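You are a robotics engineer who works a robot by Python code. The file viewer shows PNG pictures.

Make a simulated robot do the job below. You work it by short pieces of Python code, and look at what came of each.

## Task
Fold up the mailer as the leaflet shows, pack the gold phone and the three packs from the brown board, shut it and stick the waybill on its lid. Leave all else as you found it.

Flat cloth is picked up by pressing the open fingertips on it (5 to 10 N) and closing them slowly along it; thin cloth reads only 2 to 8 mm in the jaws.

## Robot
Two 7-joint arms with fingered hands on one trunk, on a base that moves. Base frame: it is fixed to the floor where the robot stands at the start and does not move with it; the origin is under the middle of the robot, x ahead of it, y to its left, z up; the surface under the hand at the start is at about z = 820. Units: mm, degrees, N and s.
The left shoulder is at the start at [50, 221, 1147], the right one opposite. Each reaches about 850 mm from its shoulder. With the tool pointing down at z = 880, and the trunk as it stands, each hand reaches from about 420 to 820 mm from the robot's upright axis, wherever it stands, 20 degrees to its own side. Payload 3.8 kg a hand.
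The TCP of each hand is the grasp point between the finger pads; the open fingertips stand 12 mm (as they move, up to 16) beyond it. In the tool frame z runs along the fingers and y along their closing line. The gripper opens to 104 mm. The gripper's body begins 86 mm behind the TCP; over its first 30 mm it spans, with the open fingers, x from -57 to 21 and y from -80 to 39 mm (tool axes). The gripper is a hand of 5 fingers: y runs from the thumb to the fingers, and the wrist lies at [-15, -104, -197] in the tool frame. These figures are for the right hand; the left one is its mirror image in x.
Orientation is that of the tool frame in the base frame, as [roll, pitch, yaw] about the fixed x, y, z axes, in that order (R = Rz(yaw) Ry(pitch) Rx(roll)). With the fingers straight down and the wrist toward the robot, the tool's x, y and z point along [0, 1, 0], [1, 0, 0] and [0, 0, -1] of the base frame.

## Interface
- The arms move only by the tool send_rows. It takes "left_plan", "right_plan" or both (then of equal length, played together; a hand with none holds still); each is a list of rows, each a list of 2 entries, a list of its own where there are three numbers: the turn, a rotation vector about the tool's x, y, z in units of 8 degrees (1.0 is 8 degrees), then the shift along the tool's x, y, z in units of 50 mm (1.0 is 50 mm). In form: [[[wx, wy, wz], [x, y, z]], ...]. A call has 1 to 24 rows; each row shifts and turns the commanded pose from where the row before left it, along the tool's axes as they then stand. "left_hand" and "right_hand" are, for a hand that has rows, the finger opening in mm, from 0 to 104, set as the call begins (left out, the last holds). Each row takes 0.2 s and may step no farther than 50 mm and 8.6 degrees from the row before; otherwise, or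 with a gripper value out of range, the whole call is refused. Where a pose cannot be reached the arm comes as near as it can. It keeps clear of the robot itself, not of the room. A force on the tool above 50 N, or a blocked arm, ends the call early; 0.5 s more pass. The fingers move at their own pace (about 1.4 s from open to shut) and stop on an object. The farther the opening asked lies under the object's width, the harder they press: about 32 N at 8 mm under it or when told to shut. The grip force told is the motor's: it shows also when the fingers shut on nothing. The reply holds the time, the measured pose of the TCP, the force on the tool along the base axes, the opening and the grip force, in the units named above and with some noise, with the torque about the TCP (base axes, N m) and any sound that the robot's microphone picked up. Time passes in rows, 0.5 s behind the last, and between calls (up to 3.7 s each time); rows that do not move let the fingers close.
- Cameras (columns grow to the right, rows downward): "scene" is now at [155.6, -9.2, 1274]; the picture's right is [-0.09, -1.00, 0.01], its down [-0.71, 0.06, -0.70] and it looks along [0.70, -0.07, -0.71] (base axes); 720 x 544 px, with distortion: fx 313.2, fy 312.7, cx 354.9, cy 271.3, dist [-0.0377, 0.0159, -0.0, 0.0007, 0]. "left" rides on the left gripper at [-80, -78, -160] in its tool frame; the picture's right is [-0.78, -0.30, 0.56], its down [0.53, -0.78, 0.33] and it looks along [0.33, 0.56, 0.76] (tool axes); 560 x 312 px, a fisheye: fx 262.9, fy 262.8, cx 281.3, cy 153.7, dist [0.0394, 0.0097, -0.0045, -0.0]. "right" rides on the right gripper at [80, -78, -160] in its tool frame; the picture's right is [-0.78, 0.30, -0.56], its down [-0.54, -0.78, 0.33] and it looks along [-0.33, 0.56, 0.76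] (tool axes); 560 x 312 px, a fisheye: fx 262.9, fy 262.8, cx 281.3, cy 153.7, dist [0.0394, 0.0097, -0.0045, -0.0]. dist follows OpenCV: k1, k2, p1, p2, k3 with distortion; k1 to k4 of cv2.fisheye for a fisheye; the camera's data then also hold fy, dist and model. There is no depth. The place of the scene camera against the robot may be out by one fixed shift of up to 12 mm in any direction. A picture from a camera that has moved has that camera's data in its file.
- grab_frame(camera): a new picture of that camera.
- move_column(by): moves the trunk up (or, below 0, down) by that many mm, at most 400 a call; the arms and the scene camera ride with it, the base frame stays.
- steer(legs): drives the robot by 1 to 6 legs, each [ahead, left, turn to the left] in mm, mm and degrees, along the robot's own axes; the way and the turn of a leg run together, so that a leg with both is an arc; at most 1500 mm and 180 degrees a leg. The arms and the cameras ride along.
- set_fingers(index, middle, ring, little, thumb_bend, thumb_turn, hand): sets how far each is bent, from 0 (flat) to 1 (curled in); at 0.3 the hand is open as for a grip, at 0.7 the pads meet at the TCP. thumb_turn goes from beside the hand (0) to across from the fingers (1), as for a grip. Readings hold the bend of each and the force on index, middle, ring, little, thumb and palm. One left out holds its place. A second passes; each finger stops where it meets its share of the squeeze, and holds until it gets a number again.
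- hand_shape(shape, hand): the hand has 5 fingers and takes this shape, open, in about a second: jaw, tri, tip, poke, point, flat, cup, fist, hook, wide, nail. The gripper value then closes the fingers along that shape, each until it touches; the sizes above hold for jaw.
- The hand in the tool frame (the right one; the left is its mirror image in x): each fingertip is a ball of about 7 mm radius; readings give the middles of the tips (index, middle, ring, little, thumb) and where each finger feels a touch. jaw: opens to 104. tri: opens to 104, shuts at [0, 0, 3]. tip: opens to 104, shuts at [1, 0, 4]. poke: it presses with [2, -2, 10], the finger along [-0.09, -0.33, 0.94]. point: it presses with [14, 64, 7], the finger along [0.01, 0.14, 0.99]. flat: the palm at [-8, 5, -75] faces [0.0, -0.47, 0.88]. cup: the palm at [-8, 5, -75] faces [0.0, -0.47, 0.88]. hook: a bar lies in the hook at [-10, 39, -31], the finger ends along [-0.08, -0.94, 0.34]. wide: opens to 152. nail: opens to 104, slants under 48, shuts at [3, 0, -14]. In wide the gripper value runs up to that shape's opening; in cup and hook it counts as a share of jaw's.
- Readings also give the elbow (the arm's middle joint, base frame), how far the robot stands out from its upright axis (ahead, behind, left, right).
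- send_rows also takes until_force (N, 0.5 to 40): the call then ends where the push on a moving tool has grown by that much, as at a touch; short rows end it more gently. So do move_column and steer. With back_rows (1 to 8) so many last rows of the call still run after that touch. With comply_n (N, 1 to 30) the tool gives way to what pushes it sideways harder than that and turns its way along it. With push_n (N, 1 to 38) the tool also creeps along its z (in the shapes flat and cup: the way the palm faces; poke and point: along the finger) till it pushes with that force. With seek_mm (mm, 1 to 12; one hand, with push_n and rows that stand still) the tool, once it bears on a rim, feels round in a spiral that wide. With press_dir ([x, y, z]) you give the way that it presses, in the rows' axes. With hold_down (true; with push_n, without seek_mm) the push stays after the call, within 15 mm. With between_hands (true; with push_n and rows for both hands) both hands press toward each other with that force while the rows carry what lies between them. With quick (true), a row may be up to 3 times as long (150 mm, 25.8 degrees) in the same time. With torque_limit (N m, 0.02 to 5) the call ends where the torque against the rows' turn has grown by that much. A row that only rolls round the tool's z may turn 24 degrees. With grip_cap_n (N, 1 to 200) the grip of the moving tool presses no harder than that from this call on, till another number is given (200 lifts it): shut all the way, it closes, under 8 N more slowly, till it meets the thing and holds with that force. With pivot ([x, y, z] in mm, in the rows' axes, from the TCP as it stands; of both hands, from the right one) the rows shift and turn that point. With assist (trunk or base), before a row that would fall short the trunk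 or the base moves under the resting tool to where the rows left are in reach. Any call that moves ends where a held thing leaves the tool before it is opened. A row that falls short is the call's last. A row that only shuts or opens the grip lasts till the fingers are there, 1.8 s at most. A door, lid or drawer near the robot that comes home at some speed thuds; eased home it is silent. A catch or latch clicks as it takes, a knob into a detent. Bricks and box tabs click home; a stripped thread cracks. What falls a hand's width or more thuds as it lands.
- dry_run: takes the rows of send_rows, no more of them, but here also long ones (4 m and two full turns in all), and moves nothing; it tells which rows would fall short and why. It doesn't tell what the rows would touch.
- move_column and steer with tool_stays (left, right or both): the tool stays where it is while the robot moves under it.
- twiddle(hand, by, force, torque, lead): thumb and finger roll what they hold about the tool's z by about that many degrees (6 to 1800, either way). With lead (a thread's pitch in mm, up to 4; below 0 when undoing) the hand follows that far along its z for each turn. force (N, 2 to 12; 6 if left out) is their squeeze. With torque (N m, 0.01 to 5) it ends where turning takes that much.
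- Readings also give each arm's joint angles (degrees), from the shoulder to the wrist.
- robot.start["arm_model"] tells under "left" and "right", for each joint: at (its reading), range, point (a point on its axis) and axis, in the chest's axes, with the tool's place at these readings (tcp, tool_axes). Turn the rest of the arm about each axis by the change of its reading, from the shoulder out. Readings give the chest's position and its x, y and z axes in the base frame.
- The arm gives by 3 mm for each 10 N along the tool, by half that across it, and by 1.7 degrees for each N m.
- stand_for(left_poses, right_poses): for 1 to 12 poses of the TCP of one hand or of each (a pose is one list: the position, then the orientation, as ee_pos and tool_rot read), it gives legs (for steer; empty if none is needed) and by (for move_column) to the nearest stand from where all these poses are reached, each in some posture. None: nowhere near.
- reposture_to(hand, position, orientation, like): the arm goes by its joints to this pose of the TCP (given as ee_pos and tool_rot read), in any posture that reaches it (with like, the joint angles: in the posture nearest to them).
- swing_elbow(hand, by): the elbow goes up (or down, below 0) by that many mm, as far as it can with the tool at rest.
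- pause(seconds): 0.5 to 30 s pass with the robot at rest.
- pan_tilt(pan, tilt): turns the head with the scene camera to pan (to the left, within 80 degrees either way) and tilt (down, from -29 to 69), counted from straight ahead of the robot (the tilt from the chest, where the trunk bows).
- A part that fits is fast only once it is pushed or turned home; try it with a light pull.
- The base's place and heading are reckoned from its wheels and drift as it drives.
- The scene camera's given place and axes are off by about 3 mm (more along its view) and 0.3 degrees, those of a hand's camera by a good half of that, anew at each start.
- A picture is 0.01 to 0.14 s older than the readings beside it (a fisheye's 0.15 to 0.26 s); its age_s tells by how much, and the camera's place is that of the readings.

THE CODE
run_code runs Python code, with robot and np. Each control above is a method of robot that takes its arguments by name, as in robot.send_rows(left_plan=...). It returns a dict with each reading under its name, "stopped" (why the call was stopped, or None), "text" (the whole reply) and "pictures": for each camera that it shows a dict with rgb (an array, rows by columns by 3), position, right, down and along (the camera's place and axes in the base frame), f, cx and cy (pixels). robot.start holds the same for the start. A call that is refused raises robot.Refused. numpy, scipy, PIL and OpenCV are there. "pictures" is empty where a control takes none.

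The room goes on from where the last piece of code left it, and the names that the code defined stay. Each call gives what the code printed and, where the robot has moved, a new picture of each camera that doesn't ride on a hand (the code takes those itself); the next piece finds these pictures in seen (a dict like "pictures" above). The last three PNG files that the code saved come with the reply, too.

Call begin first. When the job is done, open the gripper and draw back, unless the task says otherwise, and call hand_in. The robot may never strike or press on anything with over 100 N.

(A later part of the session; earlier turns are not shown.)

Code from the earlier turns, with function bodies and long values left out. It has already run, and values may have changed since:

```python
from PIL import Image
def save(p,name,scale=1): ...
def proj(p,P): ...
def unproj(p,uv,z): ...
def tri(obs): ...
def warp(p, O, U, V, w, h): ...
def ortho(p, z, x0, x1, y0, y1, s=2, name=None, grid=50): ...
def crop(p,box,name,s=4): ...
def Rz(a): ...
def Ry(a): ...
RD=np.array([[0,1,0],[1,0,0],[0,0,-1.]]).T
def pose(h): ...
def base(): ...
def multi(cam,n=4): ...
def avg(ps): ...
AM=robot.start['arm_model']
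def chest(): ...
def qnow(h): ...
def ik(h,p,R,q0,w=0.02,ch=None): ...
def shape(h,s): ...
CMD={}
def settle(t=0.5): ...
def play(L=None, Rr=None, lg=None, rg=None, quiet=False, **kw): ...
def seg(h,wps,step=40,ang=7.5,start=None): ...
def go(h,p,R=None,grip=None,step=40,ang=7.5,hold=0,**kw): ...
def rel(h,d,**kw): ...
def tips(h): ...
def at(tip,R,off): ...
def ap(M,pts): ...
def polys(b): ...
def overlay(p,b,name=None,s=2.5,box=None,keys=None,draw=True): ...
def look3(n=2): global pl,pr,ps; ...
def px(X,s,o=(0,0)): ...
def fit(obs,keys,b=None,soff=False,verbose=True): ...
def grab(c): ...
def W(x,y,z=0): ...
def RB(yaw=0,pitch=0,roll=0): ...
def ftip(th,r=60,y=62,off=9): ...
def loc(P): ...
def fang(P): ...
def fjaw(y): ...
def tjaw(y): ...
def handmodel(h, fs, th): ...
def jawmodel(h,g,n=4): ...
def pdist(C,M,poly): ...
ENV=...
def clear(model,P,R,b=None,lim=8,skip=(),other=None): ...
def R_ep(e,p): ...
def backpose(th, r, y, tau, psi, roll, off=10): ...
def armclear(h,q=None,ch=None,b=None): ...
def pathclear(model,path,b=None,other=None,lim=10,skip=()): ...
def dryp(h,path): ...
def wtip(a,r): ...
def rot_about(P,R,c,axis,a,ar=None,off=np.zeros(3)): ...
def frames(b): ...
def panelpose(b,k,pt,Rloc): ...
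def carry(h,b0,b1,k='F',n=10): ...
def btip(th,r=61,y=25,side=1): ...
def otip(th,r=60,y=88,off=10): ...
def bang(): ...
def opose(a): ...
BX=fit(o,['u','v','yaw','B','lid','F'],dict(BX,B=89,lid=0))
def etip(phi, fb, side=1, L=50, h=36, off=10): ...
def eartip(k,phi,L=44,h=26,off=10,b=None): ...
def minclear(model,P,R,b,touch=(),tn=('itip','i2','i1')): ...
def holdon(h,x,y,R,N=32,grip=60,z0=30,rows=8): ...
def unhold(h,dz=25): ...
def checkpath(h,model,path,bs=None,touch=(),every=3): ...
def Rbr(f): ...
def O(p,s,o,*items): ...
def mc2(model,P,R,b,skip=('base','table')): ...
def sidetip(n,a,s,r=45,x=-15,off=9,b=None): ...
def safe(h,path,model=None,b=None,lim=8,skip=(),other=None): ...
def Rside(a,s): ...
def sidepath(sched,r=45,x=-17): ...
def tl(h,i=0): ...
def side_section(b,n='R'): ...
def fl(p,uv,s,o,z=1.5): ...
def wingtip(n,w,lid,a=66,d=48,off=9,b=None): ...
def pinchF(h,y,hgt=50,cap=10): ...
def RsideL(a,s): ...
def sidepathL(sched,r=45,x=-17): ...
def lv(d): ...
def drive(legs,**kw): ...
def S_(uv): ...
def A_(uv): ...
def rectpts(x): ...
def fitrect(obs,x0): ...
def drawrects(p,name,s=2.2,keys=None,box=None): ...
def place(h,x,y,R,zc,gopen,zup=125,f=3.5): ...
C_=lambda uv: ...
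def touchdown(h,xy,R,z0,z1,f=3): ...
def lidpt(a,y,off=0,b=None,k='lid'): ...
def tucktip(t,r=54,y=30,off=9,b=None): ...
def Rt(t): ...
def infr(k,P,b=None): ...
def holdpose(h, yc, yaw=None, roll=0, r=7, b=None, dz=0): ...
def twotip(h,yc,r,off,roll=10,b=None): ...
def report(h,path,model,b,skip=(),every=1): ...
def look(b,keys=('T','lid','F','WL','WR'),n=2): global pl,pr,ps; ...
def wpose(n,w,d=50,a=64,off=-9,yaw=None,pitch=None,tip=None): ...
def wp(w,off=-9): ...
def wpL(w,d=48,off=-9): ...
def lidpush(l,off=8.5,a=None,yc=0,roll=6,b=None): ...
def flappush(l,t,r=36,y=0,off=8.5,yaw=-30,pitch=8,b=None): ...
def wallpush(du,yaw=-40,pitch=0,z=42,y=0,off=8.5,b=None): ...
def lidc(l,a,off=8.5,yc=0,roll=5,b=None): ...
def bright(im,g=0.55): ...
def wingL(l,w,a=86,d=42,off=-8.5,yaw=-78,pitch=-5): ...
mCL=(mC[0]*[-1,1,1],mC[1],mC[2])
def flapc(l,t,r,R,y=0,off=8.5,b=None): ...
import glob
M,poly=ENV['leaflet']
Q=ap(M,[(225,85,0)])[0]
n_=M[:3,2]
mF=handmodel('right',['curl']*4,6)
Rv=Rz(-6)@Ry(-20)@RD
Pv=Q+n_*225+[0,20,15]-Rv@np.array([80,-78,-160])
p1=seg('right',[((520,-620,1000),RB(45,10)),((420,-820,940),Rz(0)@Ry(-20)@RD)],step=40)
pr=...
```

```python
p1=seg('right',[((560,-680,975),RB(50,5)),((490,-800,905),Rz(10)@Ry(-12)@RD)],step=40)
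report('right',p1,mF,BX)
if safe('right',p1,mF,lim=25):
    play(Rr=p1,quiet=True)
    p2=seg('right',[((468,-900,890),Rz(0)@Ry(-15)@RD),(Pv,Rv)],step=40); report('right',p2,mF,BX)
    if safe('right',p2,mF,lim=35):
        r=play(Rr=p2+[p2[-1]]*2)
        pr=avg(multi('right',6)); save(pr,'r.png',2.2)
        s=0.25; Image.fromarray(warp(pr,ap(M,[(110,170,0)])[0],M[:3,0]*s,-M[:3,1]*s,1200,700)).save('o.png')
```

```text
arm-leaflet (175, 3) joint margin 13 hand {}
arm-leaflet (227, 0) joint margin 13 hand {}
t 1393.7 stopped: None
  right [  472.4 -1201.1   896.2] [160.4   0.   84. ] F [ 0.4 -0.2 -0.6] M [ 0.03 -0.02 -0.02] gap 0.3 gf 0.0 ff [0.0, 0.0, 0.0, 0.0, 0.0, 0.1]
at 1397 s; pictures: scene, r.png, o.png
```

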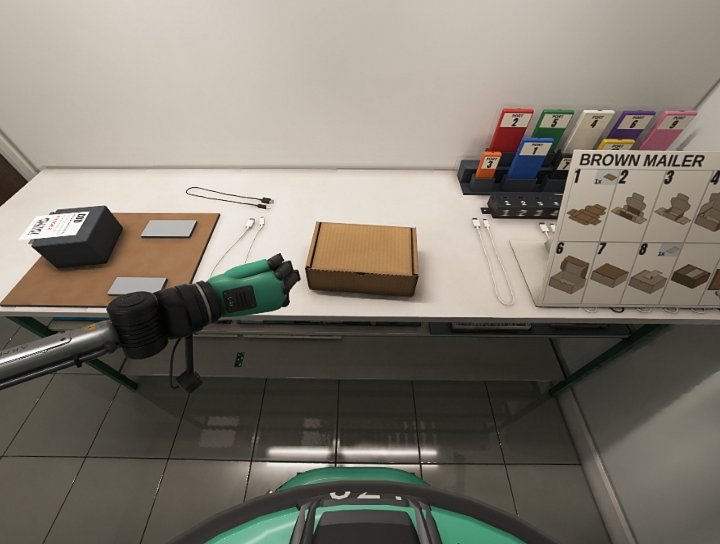

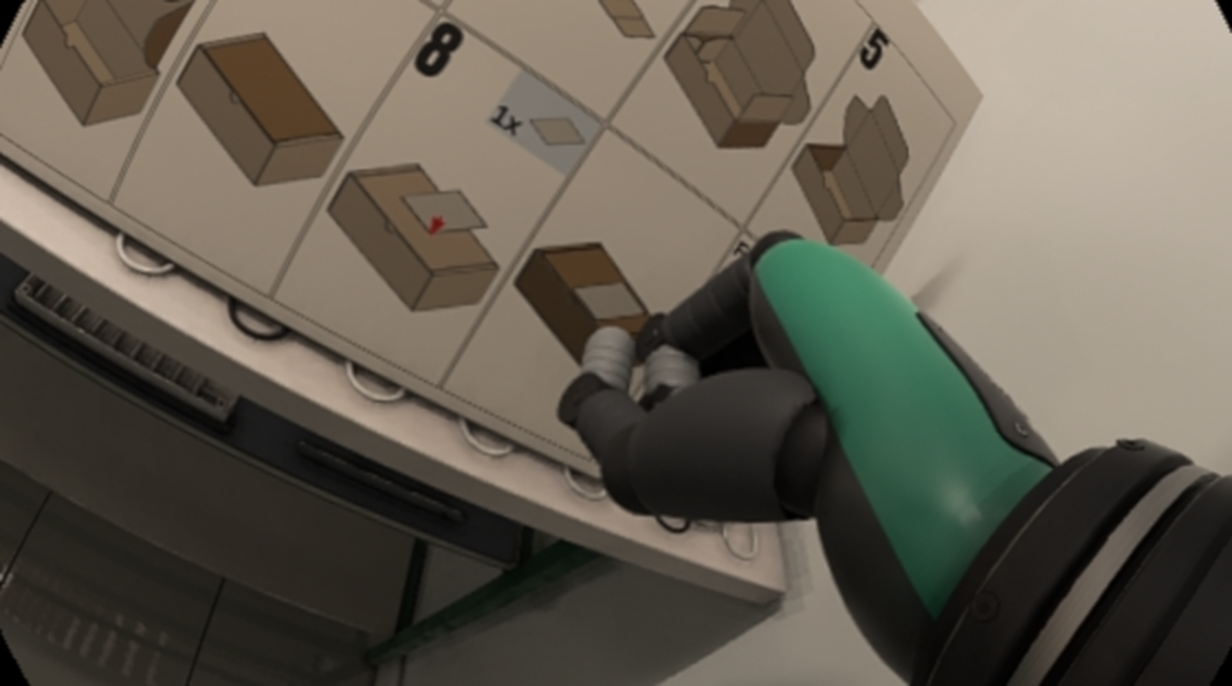

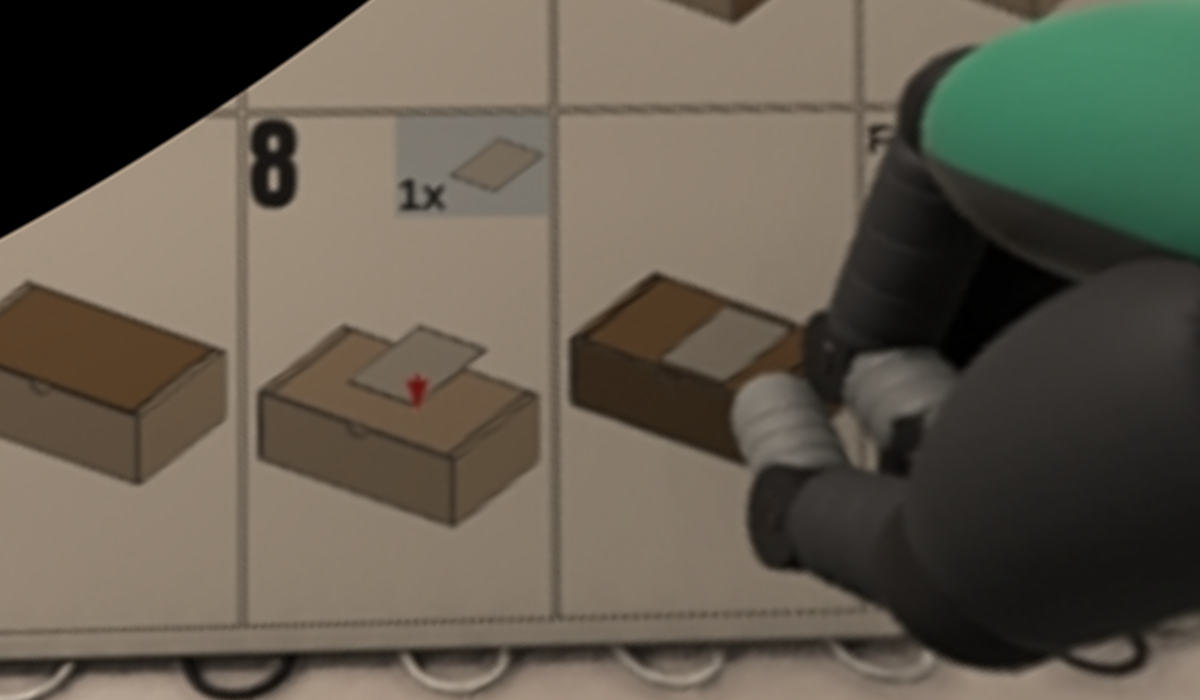

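```python
Rv2=Rz(-20)@Ry(-14)@RD
C2=ap(M,[(320,60,0)])[0]+n_*235+[-20,40,-20]; Pv2=C2-Rv2@np.array([80,-78,-160]); print(Pv2)
p=seg('right',[(CMD['right'][0]+[-40,0,0],None),(Pv2,Rv2)],step=30); report('right',p,mF,BX)
if Pv2[1]>-1310 and safe('right',p,mF,lim=35):
    r=play(Rr=p+[p[-1]]*2)
    pr=avg(multi('right',6)); save(pr,'r.png',2.2)
    s=0.22; bright(Image.fromarray(warp(pr,ap(M,[(170,170,0)])[0],M[:3,0]*s,-M[:3,1]*s,1200,760)),0.7).save('o.png')
```

```text
[  391.67 -1296.08   832.96]
arm-leaflet (252, 0) joint margin 36 hand {}
t 1401.4 stopped: None
  right [  391.4 -1295.5   830.6] [166.3  -0.3  70.2] F [ 0.3  0.2 -0.1] M [-0.02  0.02  0.01] gap 0.3 gf 0.1 ff [0.0, 0.0, 0.0, 0.0, 0.0, 0.1]
at 1404 s; pictures: scene, r.png, o.png
```

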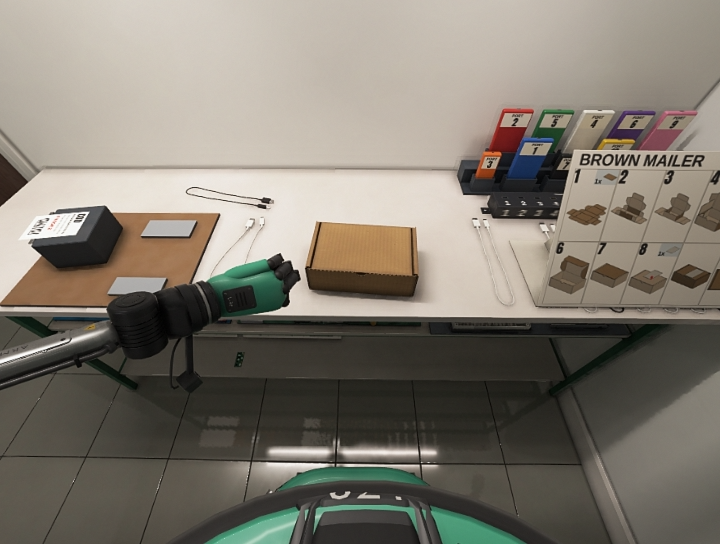

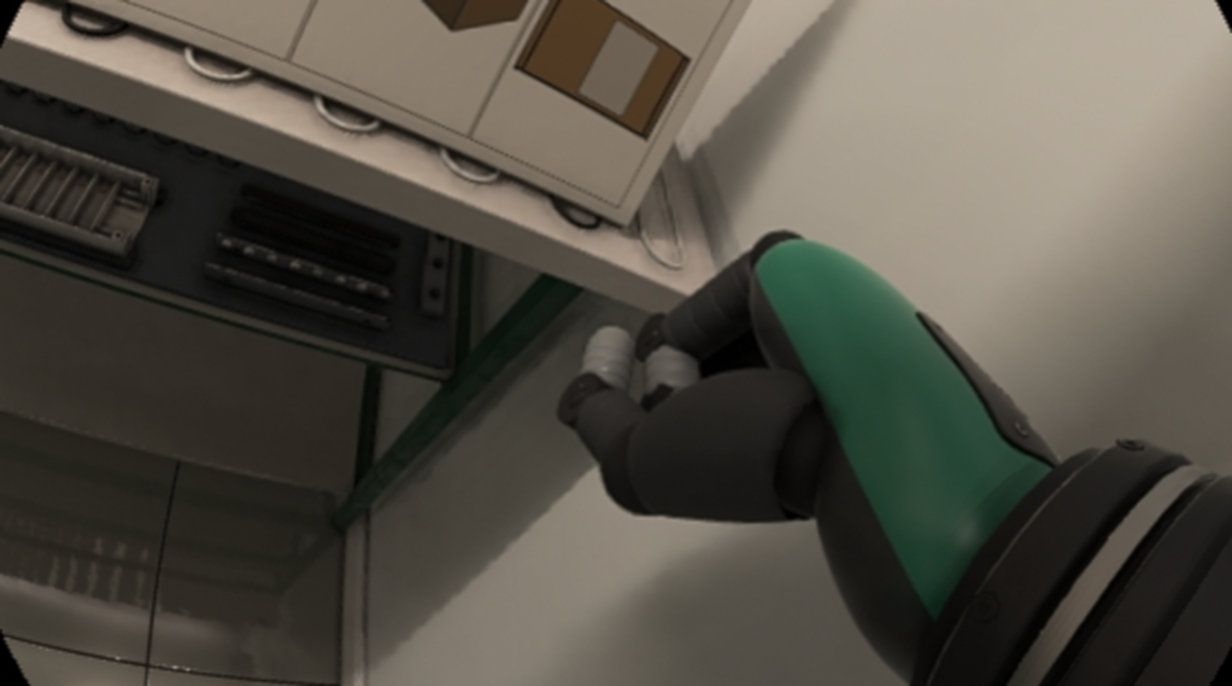

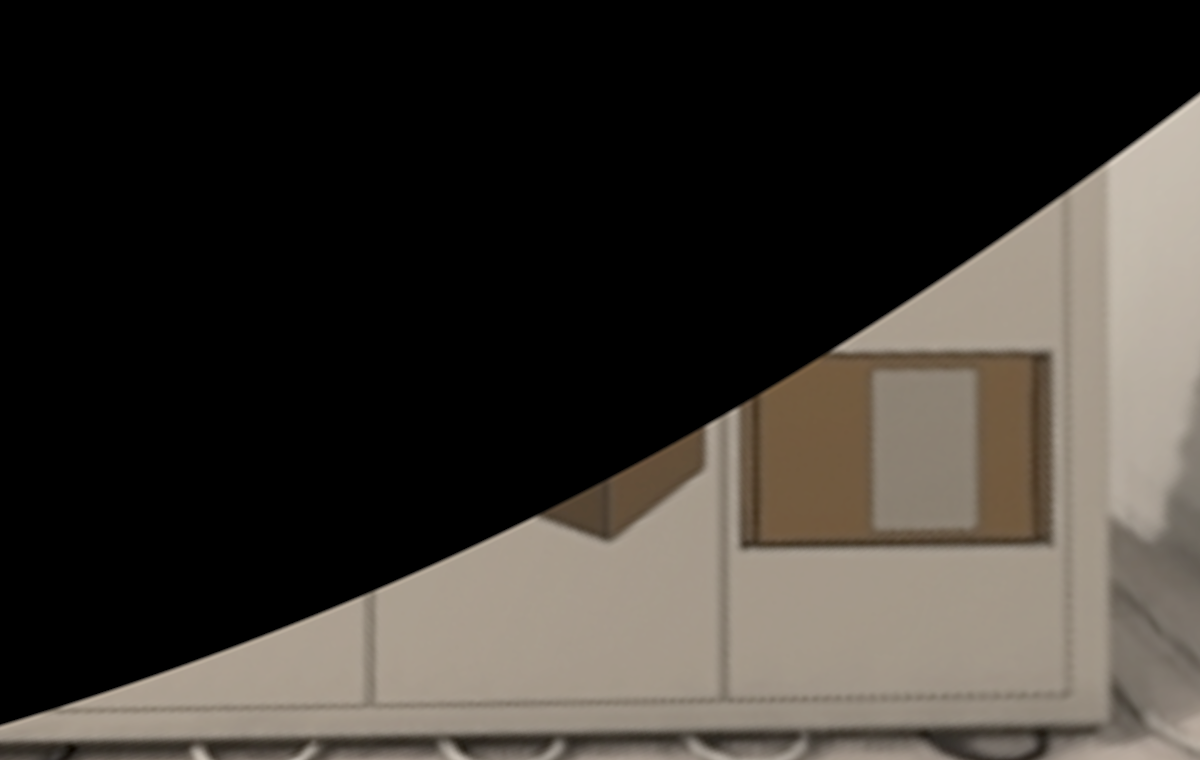

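```python
p=seg('right',[((430,-1180,880),Rz(-6)@Ry(-18)@RD),((465,-920,890),Rz(0)@Ry(-15)@RD)],step=40); report('right',p,mF,BX)
if safe('right',p,mF,lim=30):
    play(Rr=p,quiet=True)
    p=seg('right',[((490,-800,905),Rz(10)@Ry(-12)@RD),((560,-740,990),Rz(30)@Ry(-10)@RD)],step=40); report('right',p,mF,BX)
    if safe('right',p,mF,lim=25): play(Rr=p,quiet=True)
p=seg('left',[((520,-330,1000),Rz(-60)@Ry(-30)@RD)],step=35)
if safe('left',p,mCL,lim=25): play(L=p,quiet=True)
shape('left','jaw'); r=play(L=[CMD['left']]*3,lg=40,grip_cap_n=200,quiet=True)
print(pose('left')[0],pose('right')[0],base())
r=drive([[60,300,0]])
ps=avg(multi('scene',3)); pl=avg(multi('left',2)); save(pl,'l.png',2.2); ortho(ps,899,560,800,-50,300,3,'o.png')
```

```text
arm-leaflet (239, 10) joint margin 13 hand {}
arm-leaflet (193, 7) joint margin 14 hand {}
left jaw [0.34, 0.33, 0.35, 0.42, 0.33, 0.98] [[-4.9, 51.4, 4.8], [10.8, 54.8, 5.6], [28.4, 52.1, 2.2], [43.6, 45.2, -13.5], [-0.1, -55.8, 3.4]] None
[ 520.44 -329.83 1001.9 ] [ 560.11 -741.76  991.3 ] (array([  60.6, -546.9]), 0.8)
drive None (array([ 119.8, -246.6]), 0.3)
at 1422 s; pictures: scene, l.png, o.png
```

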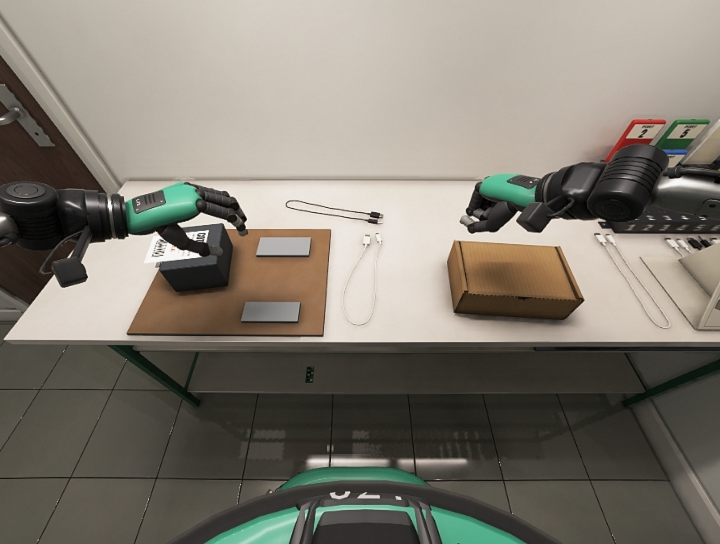

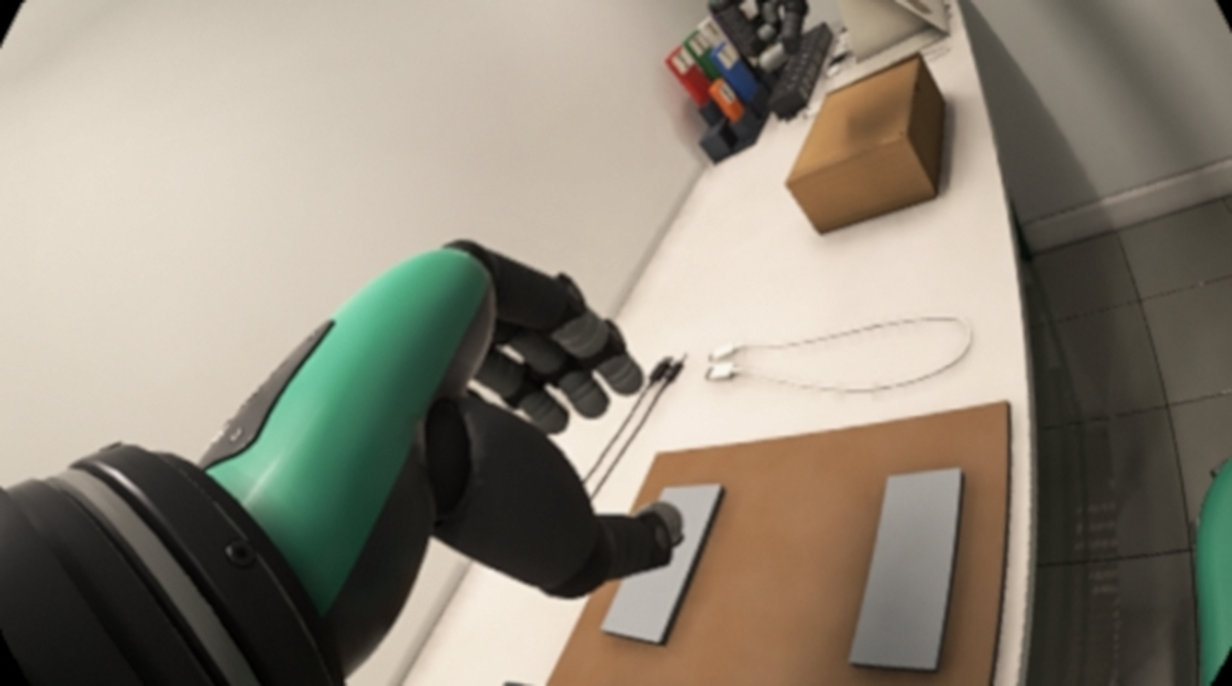

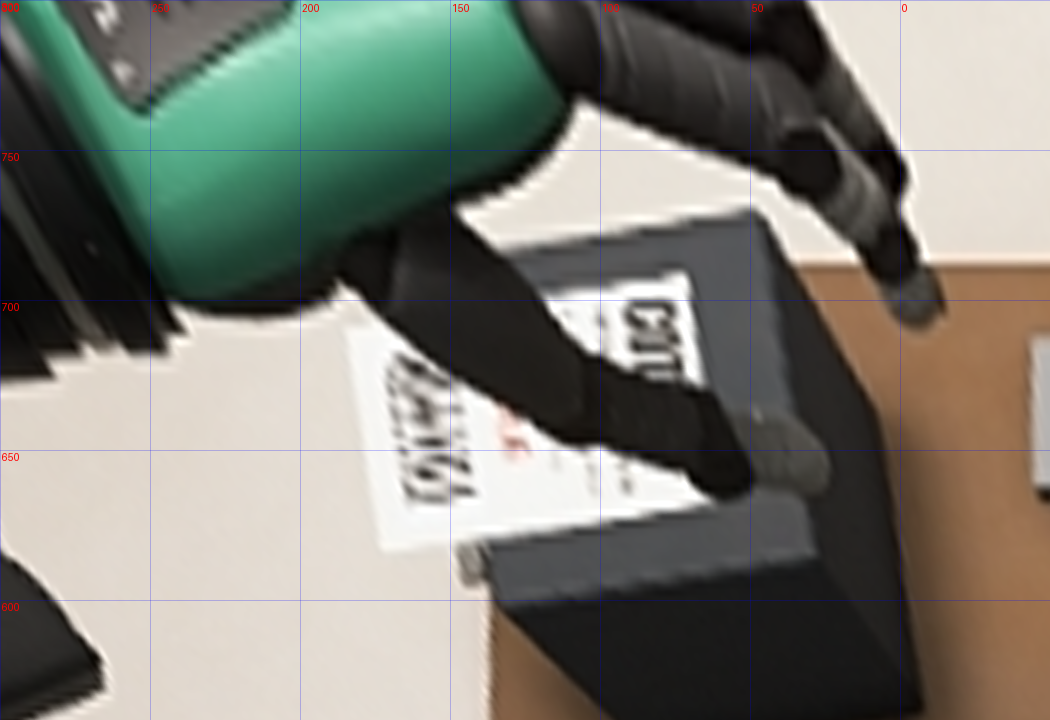

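```python
for uv in((4,341),(128,181),(127,334),(325,335),(331,229)): print(uv,unproj(ps,np.array([uv],float),820.5).round(0))
print(AM['left']['range'], qnow('left').round(0), chest()[0] if isinstance(chest(),tuple) else chest())
# label frame: ex from held end to header end
def labR(head,tilt,up=1,side=0):
    # tool z heading 'head' (deg), tilted down by tilt; up=1: fingers on top, -1: thumb on top
    R=Rz(head)@Ry(-(90-tilt))@RD
    if up<0: R=R@Rz(180)
    return R
G=np.array([655,172,899.])
seeds=[qnow('left'),np.array([40,20,-40,90,0,0,0]),np.array([20,40,0,100,-60,0,0]),np.array([40,30,-30,90,120,0,0]),np.array([60,10,-60,80,-120,20,20])]
for up in(1,-1):
  for head in(-82,-60,-40):
    for tilt in(0,15,30):
        R=labR(head,tilt,up); res=[ik('left',G,R,s) for s in seeds]; q,e,m=max(res,key=lambda t:t[2]-10*t[1])
        print(up,head,tilt,round(e,1),round(m),q.round(0),armclear('left',q)['table'],clear(jawmodel('left',30),G,R,None,lim=25,skip=('packs','bill','prT')))
```

```text
(4, 341) [[485. 429. 820.]]
(128, 181) [[997. 430. 820.]]
(127, 334) [[502. 198. 820.]]
(325, 335) [[ 504. -185.  820.]]
(331, 229) [[ 793. -181.  820.]]
[[-66.0, 170.0], [-23.0, 147.0], [-147.0, 147.0], [2.0, 144.0], [-164.0, 164.0], [-115.0, 115.0], [-172.0, 172.0]] [ 102.   81. -119.  109.  -18.   30.   90.] [ 105.13 -247.56 1238.8 ]
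1 -82 0 103.1 9 [  42.   35.  -11.   11.  149. -106. -109.] 7 {'table': ('wrist0', -39)}
1 -82 15 86.8 9 [  48.   39.  -27.   11.  149. -105. -114.] 51 {'table': ('wrist0', 3)}
1 -82 30 68.4 9 [  53.   39.  -20.   11.  126. -104. -116.] 93 {}
1 -60 0 62.4 9 [  39.   33.   -7.   11.  155. -101. -118.] -20 {'table': ('wrist0', -39)}
1 -60 15 43.3 9 [  43.   36.   -9.   11.  143.  -99. -118.] 17 {'table': ('wrist0', -7)}
1 -60 30 24.4 9 [  48.   39.  -17.   11.  136.  -96. -117.] 58 {}
1 -40 0 28.0 9 [  36.   29.   14.   11.  143.  -98. -127.] -45 {'table': ('wrist0', -39)}
1 -40 15 5.2 9 [  39.   34.   -2.   11.  148.  -94. -125.] -16 {'table': ('wristtip', -17)}
1 -40 30 0.0 42 [ 23.  48. -21.  44. -14.  70.  61.] 37 {}
-1 -82 0 19.5 9 [ 68.  42. -94.  11. 154. -91.  57.] 146 {}
-1 -82 15 0.1 12 [ 65.  40. -41.  14.  91. -93.  63.] 181 {}
-1 -82 30 0.0 36 [ 68.  55. -73.  47. 106. -79.  83.] 218 {}
-1 -60 0 0.0 48 [  55.   63.  -76.   50.  -30.   65. -104.] 133 {'prF': ('ltip', 17)}
-1 -60 15 0.0 54 [ 57.  67. -71.  61. -54.  61. -85.] 180 {'prF': ('ltip', 19)}
-1 -60 30 0.0 50 [ 64.  67. -74.  67. -74.  65. -69.] 218 {'prF': ('ltip', 22)}
-1 -40 0 0.0 68 [ 15.  68. -28.  76. -52.  42. -78.] 133 {'prF': ('l1', 10)}
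-1 -40 15 0.0 63 [ 34.  74. -48.  81. -69.  45. -56.] 180 {'prF': ('l1', 10)}
-1 -40 30 0.0 61 [ 63.  73. -77.  81. -81.  54. -40.] 218 {'prF': ('l2', 10)}
at 1422 s; pictures: none, as the robot has not moved
```

```python
ENV['table']=(ENV['table'][0],[(488,-1378),(993,-1378),(993,430),(488,430)])
b0=base()[0]
seeds=[np.array([55,63,-76,50,-30,65,-104.]),np.array([68,55,-73,47,106,-79,83.]),np.array([15,68,-28,76,-52,42,-78.]),qnow('left')]
def bestik(h,P,R,bs,seeds=seeds):
    sh=np.r_[b0-np.array(bs,float),0]
    return [(round(e),round(m),q.round(0).astype(int).tolist()) for q,e,m in (ik(h,P+sh,R,s) for s in seeds[:2])]
for bs in((150,-200),(150,-120),(180,-50)):
    for head,tilt in((-82,0),(-82,10),(-70,5)):
        print(bs,head,tilt,bestik('left',G,labR(head,tilt,-1),bs))
Gb=W(-50,-20,72+30)
for bs in((90,-550),(90,-650),(90,-750)):
    for head,tilt in((-4,18),(8,18)):
        print('box',bs,head,tilt,bestik('left',Gb,labR(head,tilt,-1),bs))
```

```text
(150, -200) -82 0 [(0, 30, [57, 54, -70, 38, -43, 85, -114]), (0, 23, [45, 48, -35, 38, 111, -92, 71])]
(150, -200) -82 10 [(0, 37, [58, 60, -71, 52, -52, 78, -105]), (0, 30, [44, 55, -41, 52, 109, -85, 79])]
(150, -200) -70 5 [(0, 49, [47, 66, -63, 63, -46, 66, -98]), (0, 39, [28, 57, -26, 63, 111, -76, 88])]
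(150, -120) -82 0 [(0, 44, [51, 58, -65, 61, -46, 71, -103]), (0, 33, [34, 49, -30, 61, 110, -82, 84])]
(150, -120) -82 10 [(0, 47, [53, 62, -66, 69, -57, 68, -93]), (0, 39, [38, 56, -40, 69, 108, -76, 91])]
(150, -120) -70 5 [(0, 60, [44, 67, -62, 78, -51, 55, -87]), (0, 49, [24, 58, -29, 78, 109, -66, 99])]
(180, -50) -82 0 [(0, 56, [45, 63, -64, 81, -49, 59, -94]), (0, 44, [24, 53, -29, 81, 110, -71, 94])]
(180, -50) -82 10 [(0, 56, [47, 65, -63, 87, -63, 59, -81]), (0, 48, [31, 59, -40, 87, 105, -67, 102])]
(180, -50) -70 5 [(0, 50, [35, 69, -55, 94, -61, 46, -75]), (0, 50, [21, 63, -36, 94, 109, -52, 108])]
box (90, -550) -4 18 [(0, 35, [79, 20, -103, 109, 36, -79, -85]), (45, 0, [-7, -23, -23, 116, -22, -75, 172])]
box (90, -550) 8 18 [(0, 29, [79, 14, -102, 103, 38, -86, -75]), (78, 0, [-10, -23, -22, 118, -21, -72, 172])]
box (90, -650) -4 18 [(0, 17, [81, 40, -105, 121, -147, 73, 91]), (12, 0, [-7, -23, -15, 122, -22, -80, 172])]
box (90, -650) 8 18 [(0, 27, [73, 34, -97, 117, 31, -85, -83]), (100, 0, [101, 36, -147, 124, 164, 55, 147])]
box (90, -750) -4 18 [(0, 14, [63, 61, -87, 127, -150, 67, 74]), (101, 0, [113, 63, -147, 112, 121, -6, 172])]
box (90, -750) 8 18 [(0, 19, [61, 54, -85, 125, 27, -78, -95]), (80, 0, [101, 54, -147, 127, 164, 54, 134])]
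at 1422 s; pictures: none, as the robot has not moved
```

```python
p=seg('left',[((590,0,1040),None)],step=35)
if safe('left',p): play(L=p,quiet=True)
r=drive([[30,115,0]]); print(pose('left')[0],pose('right')[0])
Rt_=labR(-82,10,-1); P0,R0=CMD['left']
for sgn in(1,-1):
    Rm=Rz(-70)@Ry(-55)@RD@Rz(sgn*90)
    p=seg('left',[((640,170,1040),Rm),((645,225,1000),Rt_)],step=35)
    q=qnow('left'); out=[]
    for P,R in p: q,e,m=ik('left',P,R,q); out.append((round(e),round(m)))
    print(sgn,len(p),out[::3],q.round(0),dryp('left',p))
```

```text
drive None (array([ 146.6, -132.3]), 0.6)
[ 619.87  118.25 1039.8 ] [ 646.17 -329.79  991.1 ]
1 28 [(0, 42), (0, 53), (0, 37), (0, 23), (0, 12), (0, 11), (0, 16), (0, 23), (0, 29), (0, 36)] [ 68.  71. -73.  71. -52.  79. -91.] every row is in reach
-1 24 [(0, 38), (0, 36), (0, 34), (0, 31), (0, 29), (0, 12), (16, 0), (64, 0)] [-44. 147. -25. 100.  72.  53. 172.] left hand would fall short: row 19, 20, 21, 22, 23, 24 (row 19: joint 2, 7 at its end (1 is at the shoulder); short by 4.0 mm and 7.0 degrees; another posture of the arm reaches the last pose; with assist the robot looks for a place from which the rows are in reach)
at 1425 s; pictures: scene
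```

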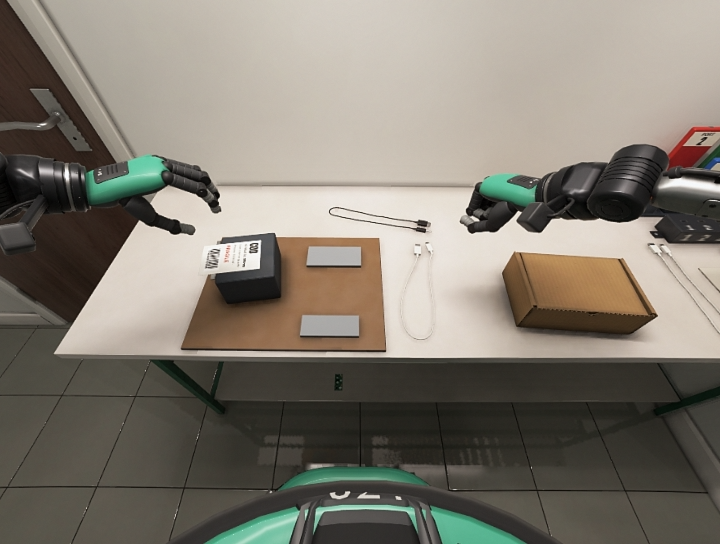

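```python
Rm=Rz(-70)@Ry(-55)@RD@Rz(90)
p=seg('left',[((630,160,1040),Rm),((645,215,1000),Rt_),((645,235,930),Rt_)],step=35)
mJ=jawmodel('left',44)
report('left',p,mJ,None,skip=('packs',))
if safe('left',p,mJ,lim=15,skip=('packs',)): r=play(L=p+[p[-1]]*2,lg=44)
print(qnow('left').round(0))
ps=avg(multi('scene',4)); pl=avg(multi('left',4)); save(pl,'l.png',2.2); ortho(ps,899,560,800,-20,280,3.5,'o.png')
```

```text
arm-leaflet (999, None) joint margin 12 hand {}
t 1432.0 stopped: None
  left [641.8 232.1 928.2] [ -99.9    0.  -172.1] F [ 0.8 -0.5  0.4] M [ 0.01 -0.04 -0.02] gap 43.6 gf 0.1 ff [0.1, 0.0, 0.1, 0.0, 0.1, 0.0]
[  78.   67. -100.   63.  -38.   71. -105.]
at 1432 s; pictures: scene, l.png, o.png
```

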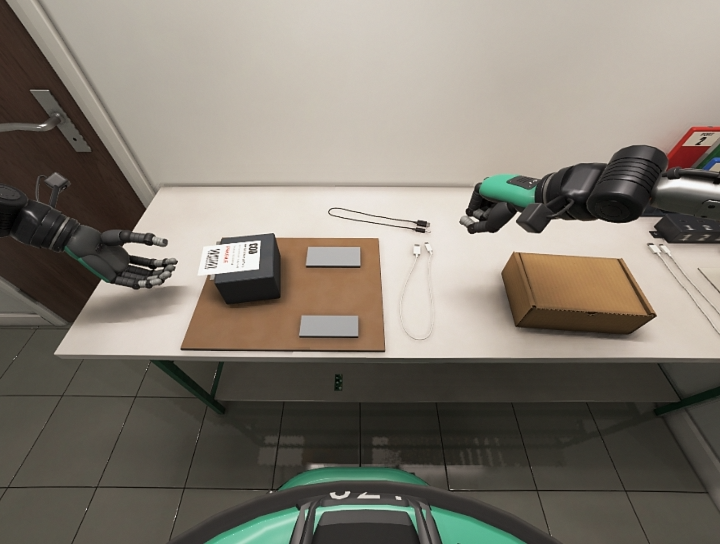

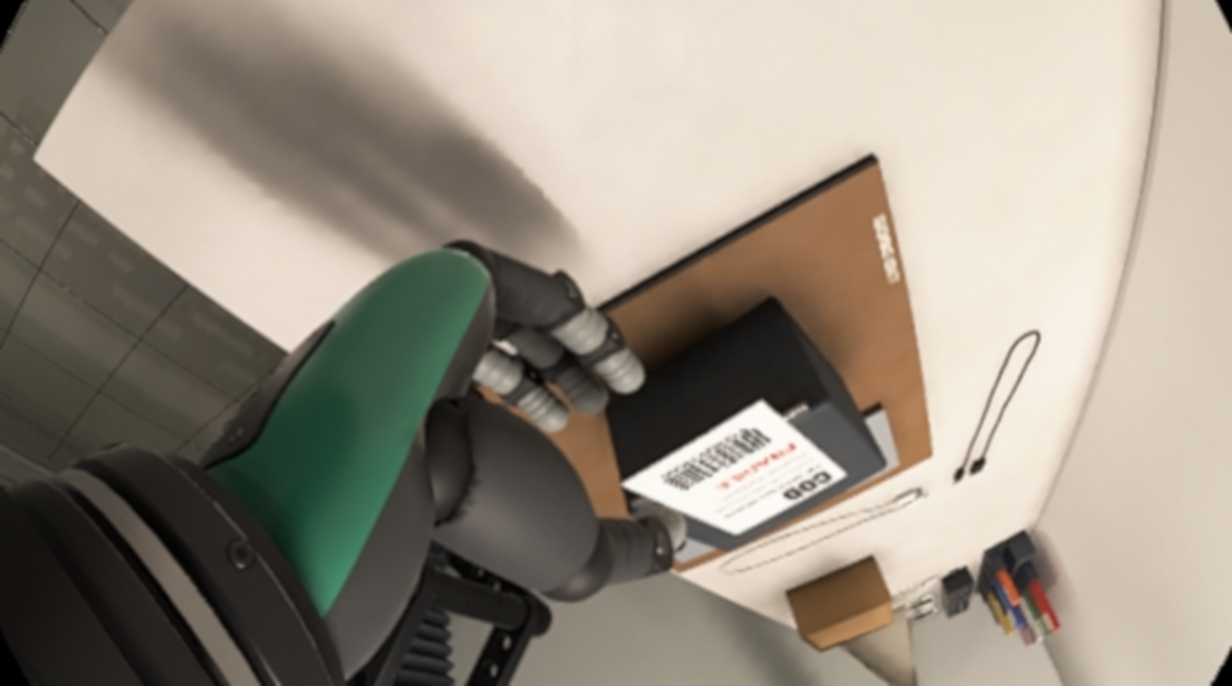

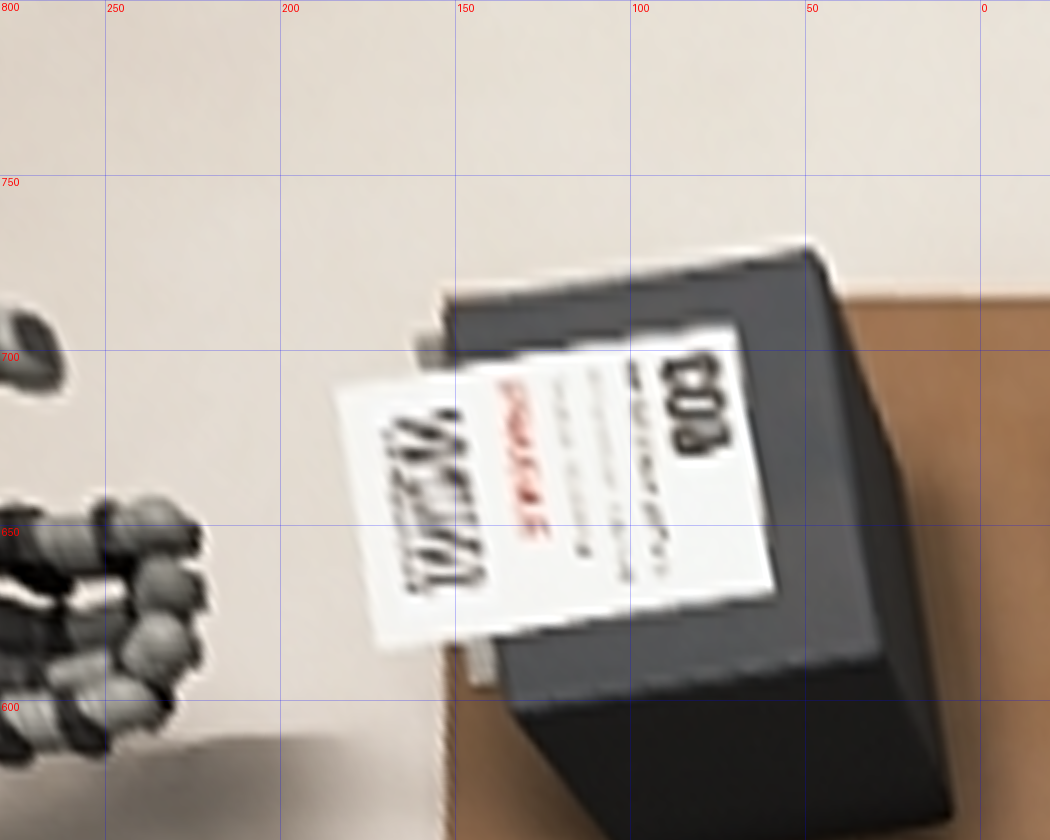

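```python
crop(pl,(270,170,400,255),'c.png',9)
so={'BL':(334,384),'FL':(379,651),'FR':(777,592),'BR':(737,324)}
lo={'BL':(762,400),'FL':(621,482),'FR':(735,535),'BR':(846,475)}
LB={}
for k in so:
    uvs=proj(ps,np.array([800-so[k][1]/3.5,280-so[k][0]/3.5,899.]))[0]
    LB[k]=tri([(ps,uvs),(pl,px(lo[k],2.2))]) ; print(k,LB[k])
```

```text
BL (array([684.82, 181.65, 903.32]), [array([-0.2,  0.5]), array([1.2, 0.2])])
FL (array([610.13, 169.87, 902.38]), [array([-0.4,  0.5]), array([1.2, 0.1])])
FR (array([626.09,  56.31, 903.49]), [array([-0.2,  0.5]), array([0.7, 0.2])])
BR (array([701.87,  67.57, 903.22]), [array([-0.1,  0.5]), array([0.8, 0.2])])
at 1432 s; pictures: c.png
```

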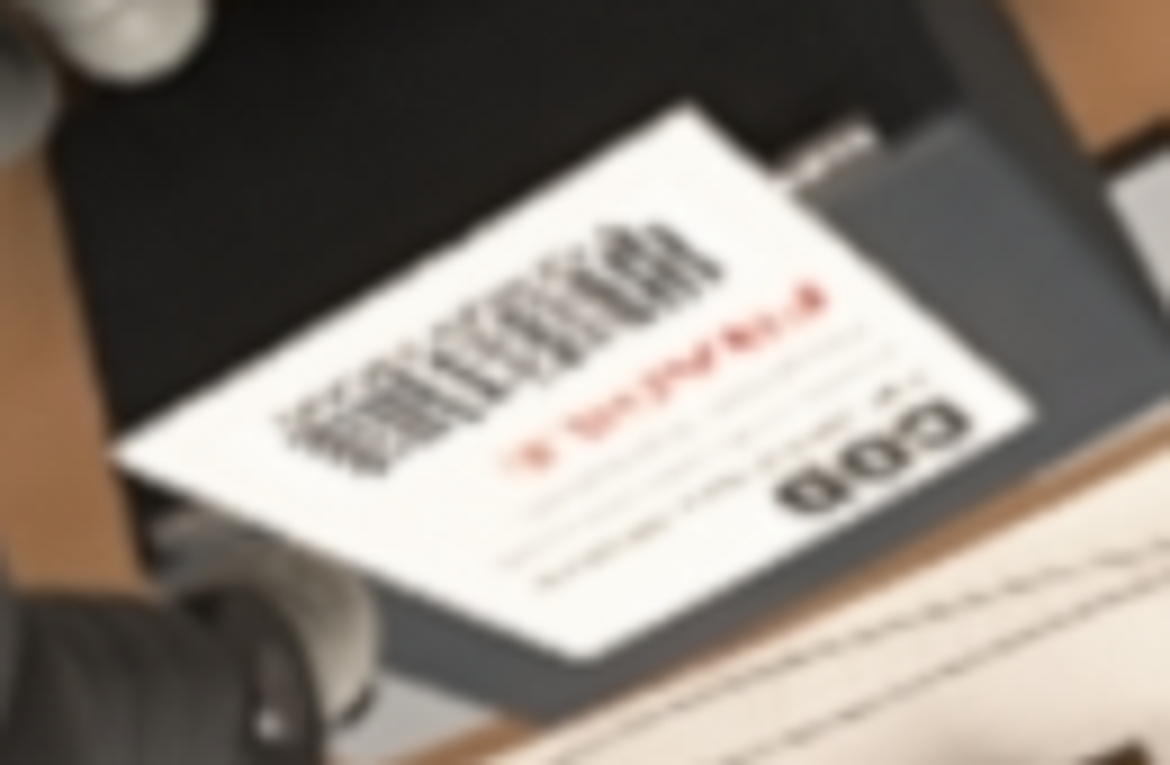

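```python
LBp={k:v[0] for k,v in LB.items()}
E=(LBp['BL']+LBp['FL'])/2; ax=(LBp['BR']+LBp['FR'])/2-E; ax[2]=0; ax/=np.linalg.norm(ax); head=np.degrees(np.arctan2(ax[1],ax[0])); print(E,head)
E[2]=903
Rg=labR(head,1,-1)
rel('left',[0,10,25],step=15,quiet=True)
shape('left','tri'); r=play(L=[CMD['left']]*7,lg=34,quiet=True); r=settle(0.5); print(np.array(r['left_fingertips']).round(1))
Pg=E+ax*9-Rg@np.array([2.5,0,0])+[0,0,0.5]
p=seg('left',[(Pg-ax*55,Rg),(Pg-ax*28,Rg)],step=15)
m3=jawmodel('left',34,2)
if safe('left',p,m3,lim=5,skip=('packs',)): r=play(L=p+[p[-1]]*2)
print(Pg,(tips('left')-E).round(1))
ps=avg(multi('scene',3)); pl=avg(multi('left',3)); save(pl,'l.png',2.2); crop(ps,(110,200,300,320),'s.png',6)
```

```text
[647.48 175.76 902.85] -81.75046847945474
left tri [0.3, 0.3, 0.92, 0.93, 0.33, 0.97] [[-9.1, 57.9, 3.4], [8.8, 58.1, 3.6], [25.7, -7.4, -51.6], [37.2, -8.7, -57.8], [0.4, -59.2, 2.5]] None
[[ -8.   24.2   3.4]
 [  8.6  24.2   4.1]
 [ 25.4  -7.1 -55.6]
 [ 36.4  -8.1 -60.5]
 [  0.  -24.4   3.2]]
t 1439.0 stopped: None
  left [646.8 193.6 903.6] [ -91.2   -0.1 -171.8] F [ 0.  -0.4  0.7] M [-0.01 -0.03  0.01] gap 33.2 gf 0.2 ff [0.0, 0.0, 0.0, 0.1, 0.0, 0.0]
[651.24 167.21 903.5 ] [[  7.6  16.1 -23.7]
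 [ -8.7  13.1 -23.7]
 [-33.7  69.1   8.9]
 [-45.3  72.4  10. ]
 [ -0.1  14.2  24.9]]
at 1439 s; pictures: scene, l.png, s.png
```

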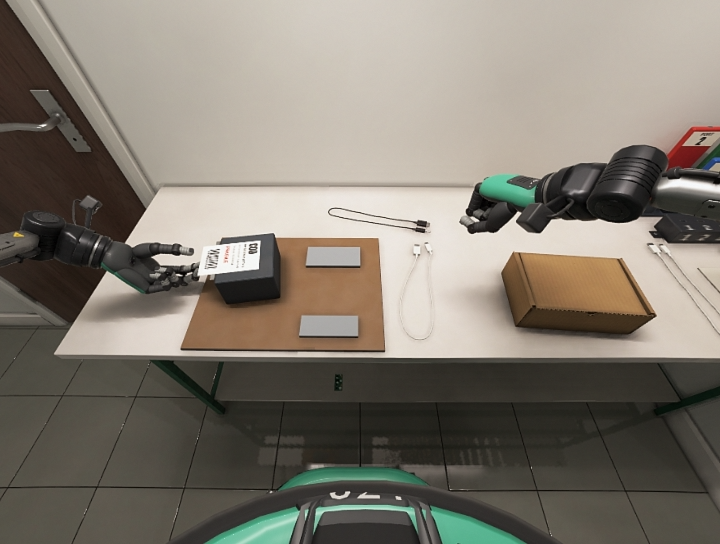

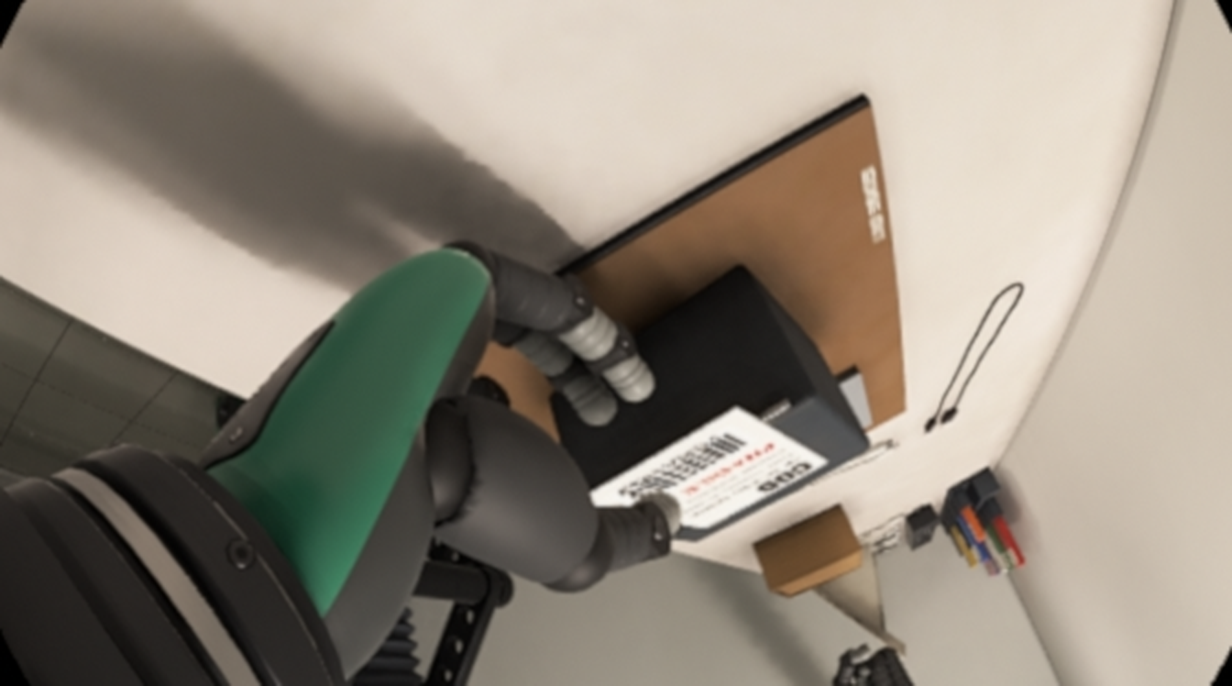

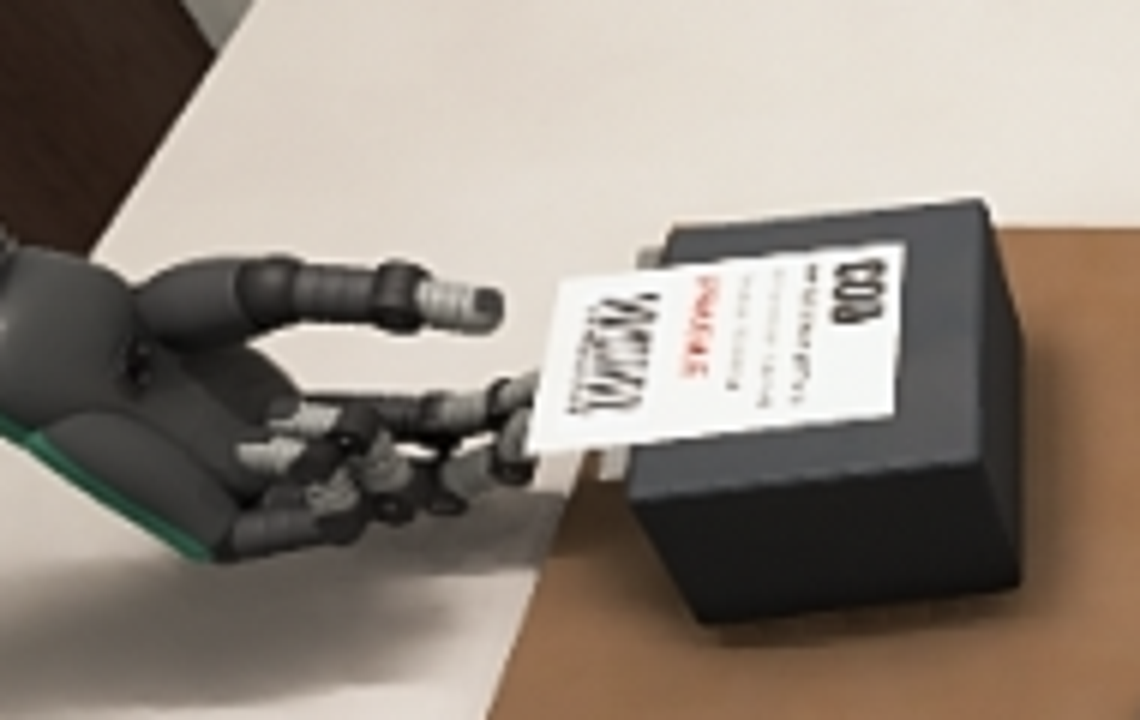

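```python
Pg=E+ax*8.5+[0,0,0.3]
r=go('left',Pg,Rg,step=5,until_force=4,hold=1)
print((tips('left')[[0,1,4]]-E)@np.c_[ax,np.cross([0,0,1],ax),[0,0,1]])
r=play(L=[CMD['left']]*4,lg=14,grip_cap_n=7,quiet=True)
pl0=grab('left')
r=play(L=[CMD['left']]*9,lg=0,grip_cap_n=7)
print(np.array(r['left_fingertips'])[[0,1,4]].round(1))
ps=avg(multi('scene',3)); pl=avg(multi('left',3)); save(pl,'l.png',2.2); crop(ps,(110,200,300,320),'s.png',6)
```

```text
t 1440.6 stopped: None
  left [647.5 164.8 903. ] [ -91.    -0.1 -171.9] F [ 0.2  0.1 -0.4] M [-0.01  0.02 -0.03] gap 33.2 gf 0.0 ff [0.1, 0.1, 0.0, 0.0, 0.0, 0.1]
[[ 13.86   6.43 -24.27]
 [ 14.52 -10.17 -24.25]
 [ 14.49  -1.49  24.34]]
t 1444.6 stopped: None
  left [647.5 165.2 903.2] [ -91.1   -0.1 -171.8] F [ 0.2 -0.7  1. ] M [-0.03 -0.01  0.02] gap 0.1 gf 7.5 ff [5.0, 1.2, 0.0, 0.0, 7.0, 0.0]
[[-7.4  2.8  4.1]
 [ 8.5  3.9  3.2]
 [-0.9 -7.7  3.1]]
at 1445 s; pictures: scene, l.png, s.png
```

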